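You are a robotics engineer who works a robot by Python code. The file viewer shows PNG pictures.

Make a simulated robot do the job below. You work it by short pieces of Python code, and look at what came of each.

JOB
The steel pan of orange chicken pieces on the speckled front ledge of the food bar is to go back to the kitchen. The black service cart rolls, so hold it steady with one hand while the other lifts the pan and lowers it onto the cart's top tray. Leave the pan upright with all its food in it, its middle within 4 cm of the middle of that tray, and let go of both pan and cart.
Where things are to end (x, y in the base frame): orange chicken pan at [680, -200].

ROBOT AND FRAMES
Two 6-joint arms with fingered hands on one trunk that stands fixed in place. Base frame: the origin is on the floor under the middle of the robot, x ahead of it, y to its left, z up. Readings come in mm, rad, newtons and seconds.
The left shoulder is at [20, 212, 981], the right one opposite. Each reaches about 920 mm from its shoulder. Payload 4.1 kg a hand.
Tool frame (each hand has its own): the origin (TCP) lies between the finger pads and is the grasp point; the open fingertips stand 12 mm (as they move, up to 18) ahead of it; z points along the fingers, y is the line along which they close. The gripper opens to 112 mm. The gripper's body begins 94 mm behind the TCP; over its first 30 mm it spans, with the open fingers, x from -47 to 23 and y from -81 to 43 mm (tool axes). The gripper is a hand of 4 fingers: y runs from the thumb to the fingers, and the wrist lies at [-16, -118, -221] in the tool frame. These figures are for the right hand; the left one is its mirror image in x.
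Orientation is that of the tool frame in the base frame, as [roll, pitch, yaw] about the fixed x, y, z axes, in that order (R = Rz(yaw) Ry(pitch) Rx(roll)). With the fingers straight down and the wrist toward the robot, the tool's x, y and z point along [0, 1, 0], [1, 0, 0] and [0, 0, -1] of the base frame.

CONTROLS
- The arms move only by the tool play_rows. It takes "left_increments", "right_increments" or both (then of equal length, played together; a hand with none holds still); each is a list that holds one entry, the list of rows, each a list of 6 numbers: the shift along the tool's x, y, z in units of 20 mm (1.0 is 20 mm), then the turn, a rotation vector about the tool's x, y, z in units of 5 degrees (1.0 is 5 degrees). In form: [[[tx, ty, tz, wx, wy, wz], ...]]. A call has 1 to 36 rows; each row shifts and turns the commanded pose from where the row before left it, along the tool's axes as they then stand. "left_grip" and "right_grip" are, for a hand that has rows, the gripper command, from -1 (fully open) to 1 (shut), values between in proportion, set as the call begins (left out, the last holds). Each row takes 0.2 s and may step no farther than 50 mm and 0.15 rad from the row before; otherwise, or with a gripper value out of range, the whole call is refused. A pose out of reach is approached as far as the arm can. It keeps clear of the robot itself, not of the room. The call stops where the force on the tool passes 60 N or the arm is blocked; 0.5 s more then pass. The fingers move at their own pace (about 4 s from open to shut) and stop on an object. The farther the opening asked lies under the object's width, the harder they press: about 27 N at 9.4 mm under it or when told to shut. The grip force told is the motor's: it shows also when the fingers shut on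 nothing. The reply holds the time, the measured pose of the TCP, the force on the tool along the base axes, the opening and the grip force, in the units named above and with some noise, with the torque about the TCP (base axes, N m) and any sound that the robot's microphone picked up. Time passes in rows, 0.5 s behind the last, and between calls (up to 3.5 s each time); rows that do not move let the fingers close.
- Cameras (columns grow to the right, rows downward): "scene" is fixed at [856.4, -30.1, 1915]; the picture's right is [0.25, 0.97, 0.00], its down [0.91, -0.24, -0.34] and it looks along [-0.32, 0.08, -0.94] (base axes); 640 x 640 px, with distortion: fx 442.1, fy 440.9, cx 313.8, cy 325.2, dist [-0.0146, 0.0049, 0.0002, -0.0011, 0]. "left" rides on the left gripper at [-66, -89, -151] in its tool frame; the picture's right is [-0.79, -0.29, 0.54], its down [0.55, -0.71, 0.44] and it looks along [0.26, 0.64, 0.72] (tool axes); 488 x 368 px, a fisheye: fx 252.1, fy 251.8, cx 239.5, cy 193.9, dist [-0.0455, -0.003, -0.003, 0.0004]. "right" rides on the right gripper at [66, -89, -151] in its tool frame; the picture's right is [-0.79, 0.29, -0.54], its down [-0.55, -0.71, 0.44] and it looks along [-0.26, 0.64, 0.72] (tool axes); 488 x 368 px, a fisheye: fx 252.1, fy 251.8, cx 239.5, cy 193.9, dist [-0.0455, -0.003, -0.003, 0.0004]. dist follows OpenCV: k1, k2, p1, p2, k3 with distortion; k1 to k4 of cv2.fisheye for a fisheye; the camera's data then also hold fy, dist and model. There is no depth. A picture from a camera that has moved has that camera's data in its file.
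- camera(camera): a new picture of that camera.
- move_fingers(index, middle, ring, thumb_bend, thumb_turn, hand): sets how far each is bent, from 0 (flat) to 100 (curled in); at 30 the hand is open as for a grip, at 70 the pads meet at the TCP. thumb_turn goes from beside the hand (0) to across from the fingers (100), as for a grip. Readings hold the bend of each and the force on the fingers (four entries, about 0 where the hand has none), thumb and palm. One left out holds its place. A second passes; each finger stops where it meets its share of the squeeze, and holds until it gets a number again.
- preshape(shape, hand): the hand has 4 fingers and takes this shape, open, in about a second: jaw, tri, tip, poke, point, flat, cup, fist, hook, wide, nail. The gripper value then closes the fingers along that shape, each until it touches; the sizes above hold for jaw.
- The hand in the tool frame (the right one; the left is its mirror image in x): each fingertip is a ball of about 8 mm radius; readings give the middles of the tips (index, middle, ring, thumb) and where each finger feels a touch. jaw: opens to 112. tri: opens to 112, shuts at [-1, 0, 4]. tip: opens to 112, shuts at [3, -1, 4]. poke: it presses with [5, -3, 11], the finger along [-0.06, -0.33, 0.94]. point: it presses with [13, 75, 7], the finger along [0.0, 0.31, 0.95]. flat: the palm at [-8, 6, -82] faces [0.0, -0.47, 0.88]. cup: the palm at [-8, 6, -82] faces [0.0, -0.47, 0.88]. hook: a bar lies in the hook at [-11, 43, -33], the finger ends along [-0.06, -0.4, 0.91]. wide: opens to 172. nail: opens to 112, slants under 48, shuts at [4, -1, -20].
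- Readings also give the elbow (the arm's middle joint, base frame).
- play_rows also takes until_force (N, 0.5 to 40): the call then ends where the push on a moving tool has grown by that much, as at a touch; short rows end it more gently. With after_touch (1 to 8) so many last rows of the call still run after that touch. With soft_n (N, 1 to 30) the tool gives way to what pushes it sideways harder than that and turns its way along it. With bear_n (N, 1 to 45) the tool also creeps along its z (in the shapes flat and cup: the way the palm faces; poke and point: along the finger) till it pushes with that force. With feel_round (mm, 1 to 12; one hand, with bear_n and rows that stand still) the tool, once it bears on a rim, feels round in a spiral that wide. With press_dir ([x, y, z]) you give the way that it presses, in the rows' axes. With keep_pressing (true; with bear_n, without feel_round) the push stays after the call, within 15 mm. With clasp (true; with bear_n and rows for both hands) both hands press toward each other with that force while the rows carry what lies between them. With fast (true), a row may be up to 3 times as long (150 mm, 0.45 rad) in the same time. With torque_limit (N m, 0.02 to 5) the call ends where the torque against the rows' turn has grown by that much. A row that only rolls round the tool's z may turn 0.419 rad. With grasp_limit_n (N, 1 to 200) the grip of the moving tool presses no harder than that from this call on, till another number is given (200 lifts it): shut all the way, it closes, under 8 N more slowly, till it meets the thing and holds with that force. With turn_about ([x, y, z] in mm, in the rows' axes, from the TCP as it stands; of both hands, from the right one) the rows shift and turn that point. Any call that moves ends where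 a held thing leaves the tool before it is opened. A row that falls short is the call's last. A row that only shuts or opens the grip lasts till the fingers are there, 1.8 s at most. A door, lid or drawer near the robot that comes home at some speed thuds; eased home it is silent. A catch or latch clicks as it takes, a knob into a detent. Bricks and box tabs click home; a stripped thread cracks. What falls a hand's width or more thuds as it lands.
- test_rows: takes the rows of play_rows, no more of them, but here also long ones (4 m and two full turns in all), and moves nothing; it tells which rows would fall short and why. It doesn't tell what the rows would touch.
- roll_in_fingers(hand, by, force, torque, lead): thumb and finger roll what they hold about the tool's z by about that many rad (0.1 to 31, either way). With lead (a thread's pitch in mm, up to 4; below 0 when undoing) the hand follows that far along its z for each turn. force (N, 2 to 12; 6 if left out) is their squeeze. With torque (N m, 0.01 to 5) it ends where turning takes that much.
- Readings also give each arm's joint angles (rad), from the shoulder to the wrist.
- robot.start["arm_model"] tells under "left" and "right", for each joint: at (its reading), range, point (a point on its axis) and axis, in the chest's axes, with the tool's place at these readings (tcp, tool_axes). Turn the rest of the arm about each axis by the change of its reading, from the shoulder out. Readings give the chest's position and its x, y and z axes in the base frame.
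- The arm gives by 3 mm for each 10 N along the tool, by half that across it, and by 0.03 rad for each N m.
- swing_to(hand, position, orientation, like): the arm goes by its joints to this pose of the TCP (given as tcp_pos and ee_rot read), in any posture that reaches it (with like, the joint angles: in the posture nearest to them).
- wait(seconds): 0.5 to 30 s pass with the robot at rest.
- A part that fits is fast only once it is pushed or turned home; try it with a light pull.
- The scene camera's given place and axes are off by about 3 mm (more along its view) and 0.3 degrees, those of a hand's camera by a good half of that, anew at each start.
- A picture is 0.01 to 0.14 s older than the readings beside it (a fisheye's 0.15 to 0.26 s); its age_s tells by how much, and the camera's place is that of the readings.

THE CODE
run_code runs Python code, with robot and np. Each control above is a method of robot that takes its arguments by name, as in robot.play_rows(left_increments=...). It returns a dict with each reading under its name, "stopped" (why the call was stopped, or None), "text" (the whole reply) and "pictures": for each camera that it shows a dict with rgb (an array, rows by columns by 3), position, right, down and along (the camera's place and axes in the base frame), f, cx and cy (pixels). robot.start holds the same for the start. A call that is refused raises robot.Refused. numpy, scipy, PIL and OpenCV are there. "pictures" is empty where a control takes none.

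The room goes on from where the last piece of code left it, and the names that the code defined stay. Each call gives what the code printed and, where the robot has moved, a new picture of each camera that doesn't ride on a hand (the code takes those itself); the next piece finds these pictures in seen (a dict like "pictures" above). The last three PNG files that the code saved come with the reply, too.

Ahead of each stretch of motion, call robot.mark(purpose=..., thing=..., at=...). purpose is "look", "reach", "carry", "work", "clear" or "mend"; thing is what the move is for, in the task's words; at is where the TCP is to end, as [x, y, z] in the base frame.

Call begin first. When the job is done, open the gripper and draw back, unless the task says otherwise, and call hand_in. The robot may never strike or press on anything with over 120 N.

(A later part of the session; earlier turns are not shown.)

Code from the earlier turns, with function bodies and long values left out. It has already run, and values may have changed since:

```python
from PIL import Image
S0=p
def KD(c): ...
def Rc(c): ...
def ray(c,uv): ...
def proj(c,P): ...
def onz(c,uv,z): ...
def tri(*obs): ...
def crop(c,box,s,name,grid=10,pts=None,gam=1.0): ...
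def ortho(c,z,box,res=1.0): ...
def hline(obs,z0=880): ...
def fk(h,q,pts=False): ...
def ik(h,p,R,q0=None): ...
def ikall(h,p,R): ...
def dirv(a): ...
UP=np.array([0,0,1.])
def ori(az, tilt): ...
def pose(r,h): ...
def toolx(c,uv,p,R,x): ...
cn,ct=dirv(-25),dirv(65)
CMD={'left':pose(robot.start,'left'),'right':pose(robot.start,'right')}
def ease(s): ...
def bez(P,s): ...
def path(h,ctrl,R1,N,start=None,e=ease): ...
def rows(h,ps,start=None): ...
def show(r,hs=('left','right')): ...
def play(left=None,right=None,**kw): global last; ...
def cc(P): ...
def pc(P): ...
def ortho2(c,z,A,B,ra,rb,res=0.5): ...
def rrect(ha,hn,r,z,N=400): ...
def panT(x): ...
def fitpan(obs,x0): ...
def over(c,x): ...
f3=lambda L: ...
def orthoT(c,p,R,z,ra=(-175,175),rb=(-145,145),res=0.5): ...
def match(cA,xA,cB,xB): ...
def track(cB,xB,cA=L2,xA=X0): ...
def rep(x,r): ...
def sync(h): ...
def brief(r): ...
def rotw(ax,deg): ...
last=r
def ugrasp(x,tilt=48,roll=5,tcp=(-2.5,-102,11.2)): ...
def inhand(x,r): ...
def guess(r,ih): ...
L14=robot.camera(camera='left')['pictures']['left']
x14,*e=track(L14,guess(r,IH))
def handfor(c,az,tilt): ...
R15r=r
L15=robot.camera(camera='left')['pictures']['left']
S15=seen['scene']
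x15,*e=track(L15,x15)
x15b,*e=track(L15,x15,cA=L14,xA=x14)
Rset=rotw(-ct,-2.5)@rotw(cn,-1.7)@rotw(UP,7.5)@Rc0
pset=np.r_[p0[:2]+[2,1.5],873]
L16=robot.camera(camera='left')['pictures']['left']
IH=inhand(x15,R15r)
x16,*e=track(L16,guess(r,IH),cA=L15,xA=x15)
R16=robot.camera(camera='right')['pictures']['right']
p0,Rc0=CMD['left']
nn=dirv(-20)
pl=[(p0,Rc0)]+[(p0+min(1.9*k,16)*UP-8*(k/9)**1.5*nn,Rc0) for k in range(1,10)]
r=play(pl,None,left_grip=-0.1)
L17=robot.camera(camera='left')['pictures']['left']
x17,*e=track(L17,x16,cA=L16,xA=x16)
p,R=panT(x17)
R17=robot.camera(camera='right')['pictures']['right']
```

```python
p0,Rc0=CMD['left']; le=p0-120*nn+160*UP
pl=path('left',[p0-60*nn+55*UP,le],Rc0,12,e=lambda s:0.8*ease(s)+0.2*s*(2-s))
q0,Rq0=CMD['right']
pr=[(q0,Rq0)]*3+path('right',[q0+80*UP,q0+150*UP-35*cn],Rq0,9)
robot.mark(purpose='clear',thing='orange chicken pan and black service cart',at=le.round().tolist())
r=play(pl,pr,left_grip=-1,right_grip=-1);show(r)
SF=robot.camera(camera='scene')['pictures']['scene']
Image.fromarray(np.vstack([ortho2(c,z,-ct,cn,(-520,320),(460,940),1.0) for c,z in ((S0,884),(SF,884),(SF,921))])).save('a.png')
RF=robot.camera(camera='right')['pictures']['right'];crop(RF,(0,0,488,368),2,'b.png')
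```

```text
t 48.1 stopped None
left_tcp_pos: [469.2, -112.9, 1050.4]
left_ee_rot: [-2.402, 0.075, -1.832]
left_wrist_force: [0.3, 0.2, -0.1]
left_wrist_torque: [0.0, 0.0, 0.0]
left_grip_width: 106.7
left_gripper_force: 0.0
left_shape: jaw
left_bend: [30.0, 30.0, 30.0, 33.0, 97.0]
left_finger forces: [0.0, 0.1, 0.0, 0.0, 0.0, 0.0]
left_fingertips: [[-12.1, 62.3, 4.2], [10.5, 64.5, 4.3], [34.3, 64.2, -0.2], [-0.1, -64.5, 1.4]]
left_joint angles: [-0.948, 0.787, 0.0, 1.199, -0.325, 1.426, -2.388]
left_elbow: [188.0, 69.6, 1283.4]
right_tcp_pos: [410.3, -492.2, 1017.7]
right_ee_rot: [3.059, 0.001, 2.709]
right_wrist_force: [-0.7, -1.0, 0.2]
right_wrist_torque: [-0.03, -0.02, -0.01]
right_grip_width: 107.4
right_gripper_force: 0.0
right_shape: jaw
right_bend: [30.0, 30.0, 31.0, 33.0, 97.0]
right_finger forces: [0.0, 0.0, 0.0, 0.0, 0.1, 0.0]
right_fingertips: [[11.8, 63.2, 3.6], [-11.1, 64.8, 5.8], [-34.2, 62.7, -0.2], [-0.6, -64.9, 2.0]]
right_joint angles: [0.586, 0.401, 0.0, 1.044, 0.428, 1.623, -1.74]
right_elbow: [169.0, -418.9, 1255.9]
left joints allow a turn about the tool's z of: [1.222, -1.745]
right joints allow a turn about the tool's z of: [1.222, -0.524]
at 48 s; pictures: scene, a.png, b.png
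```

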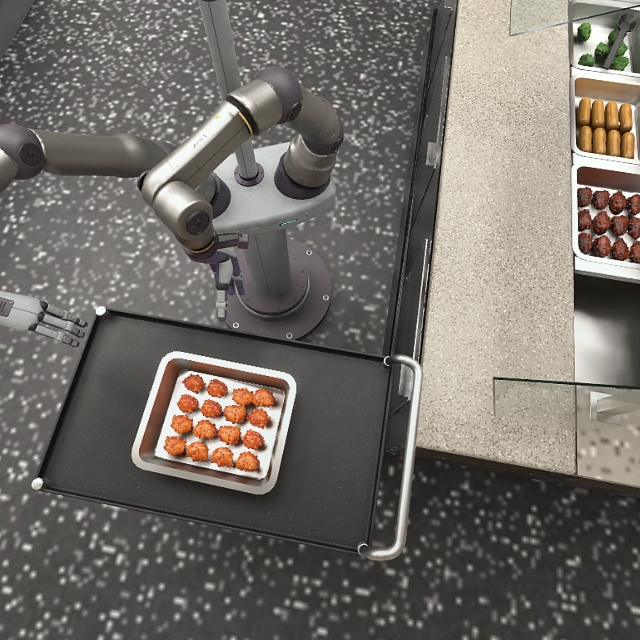

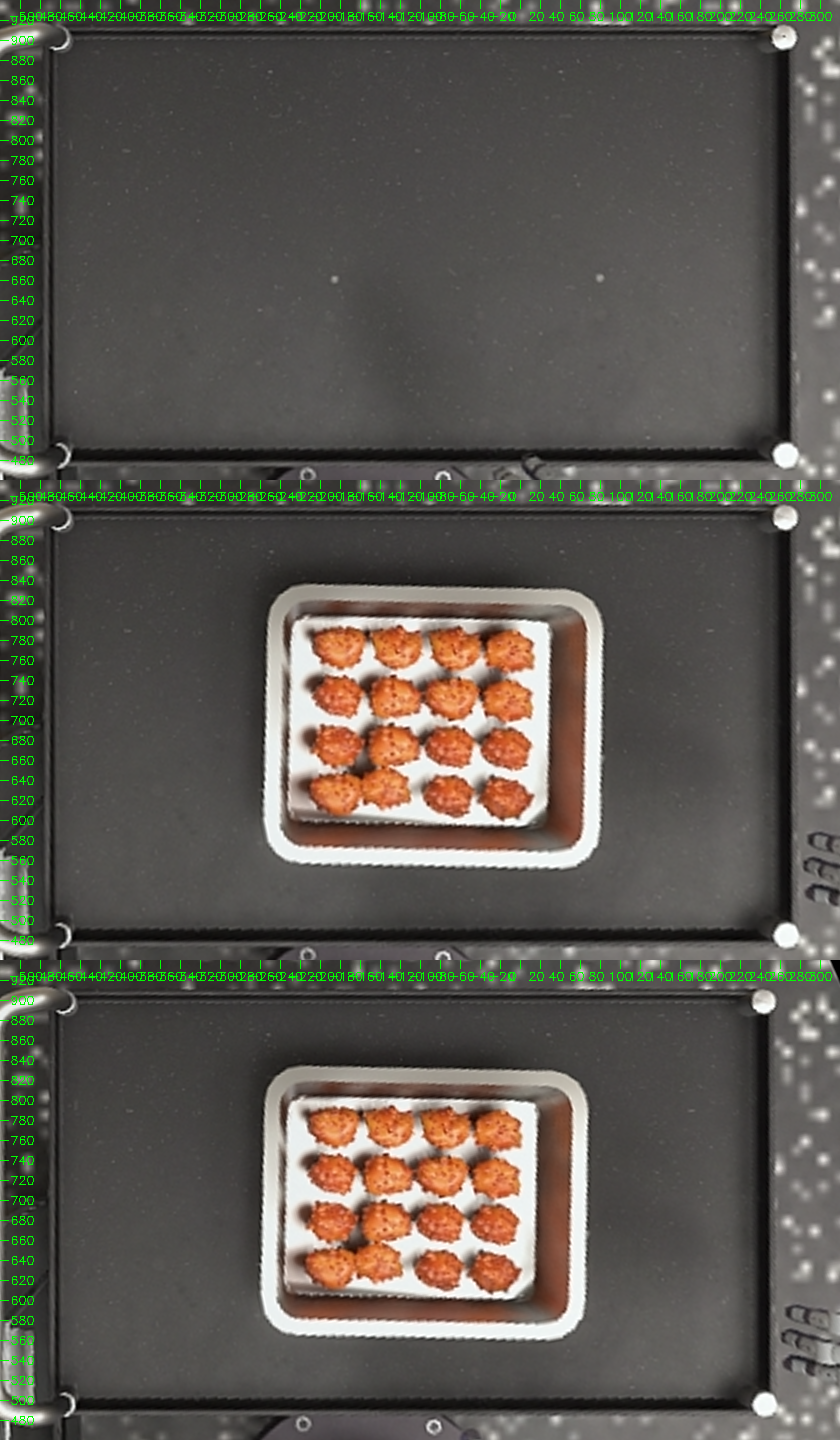

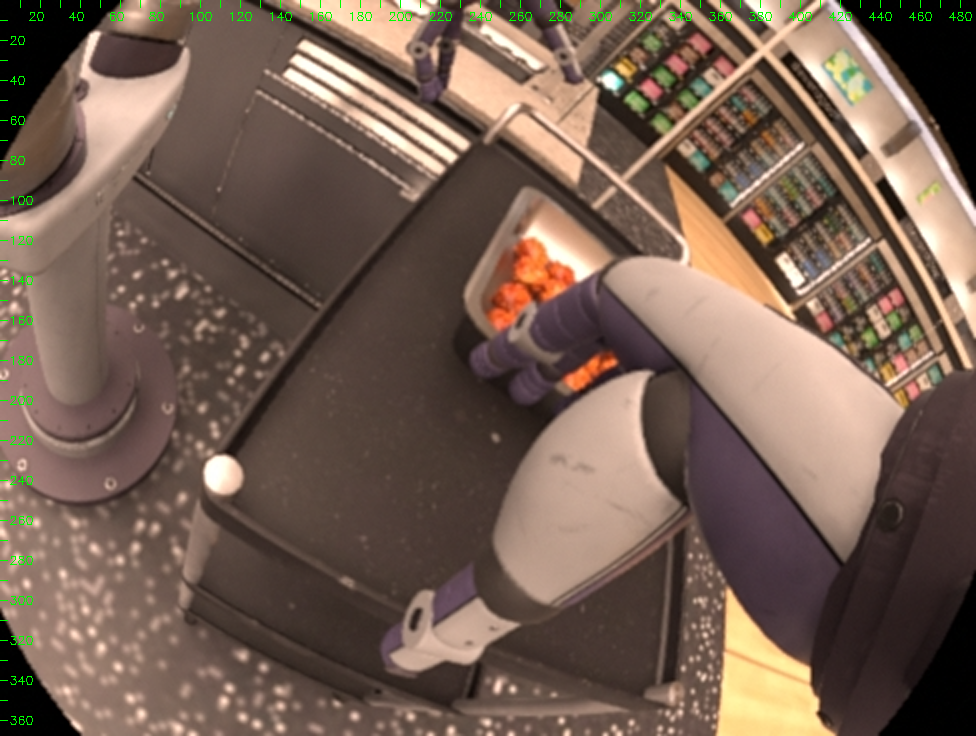

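Request:
hand_in()

```text
Handed in.
```

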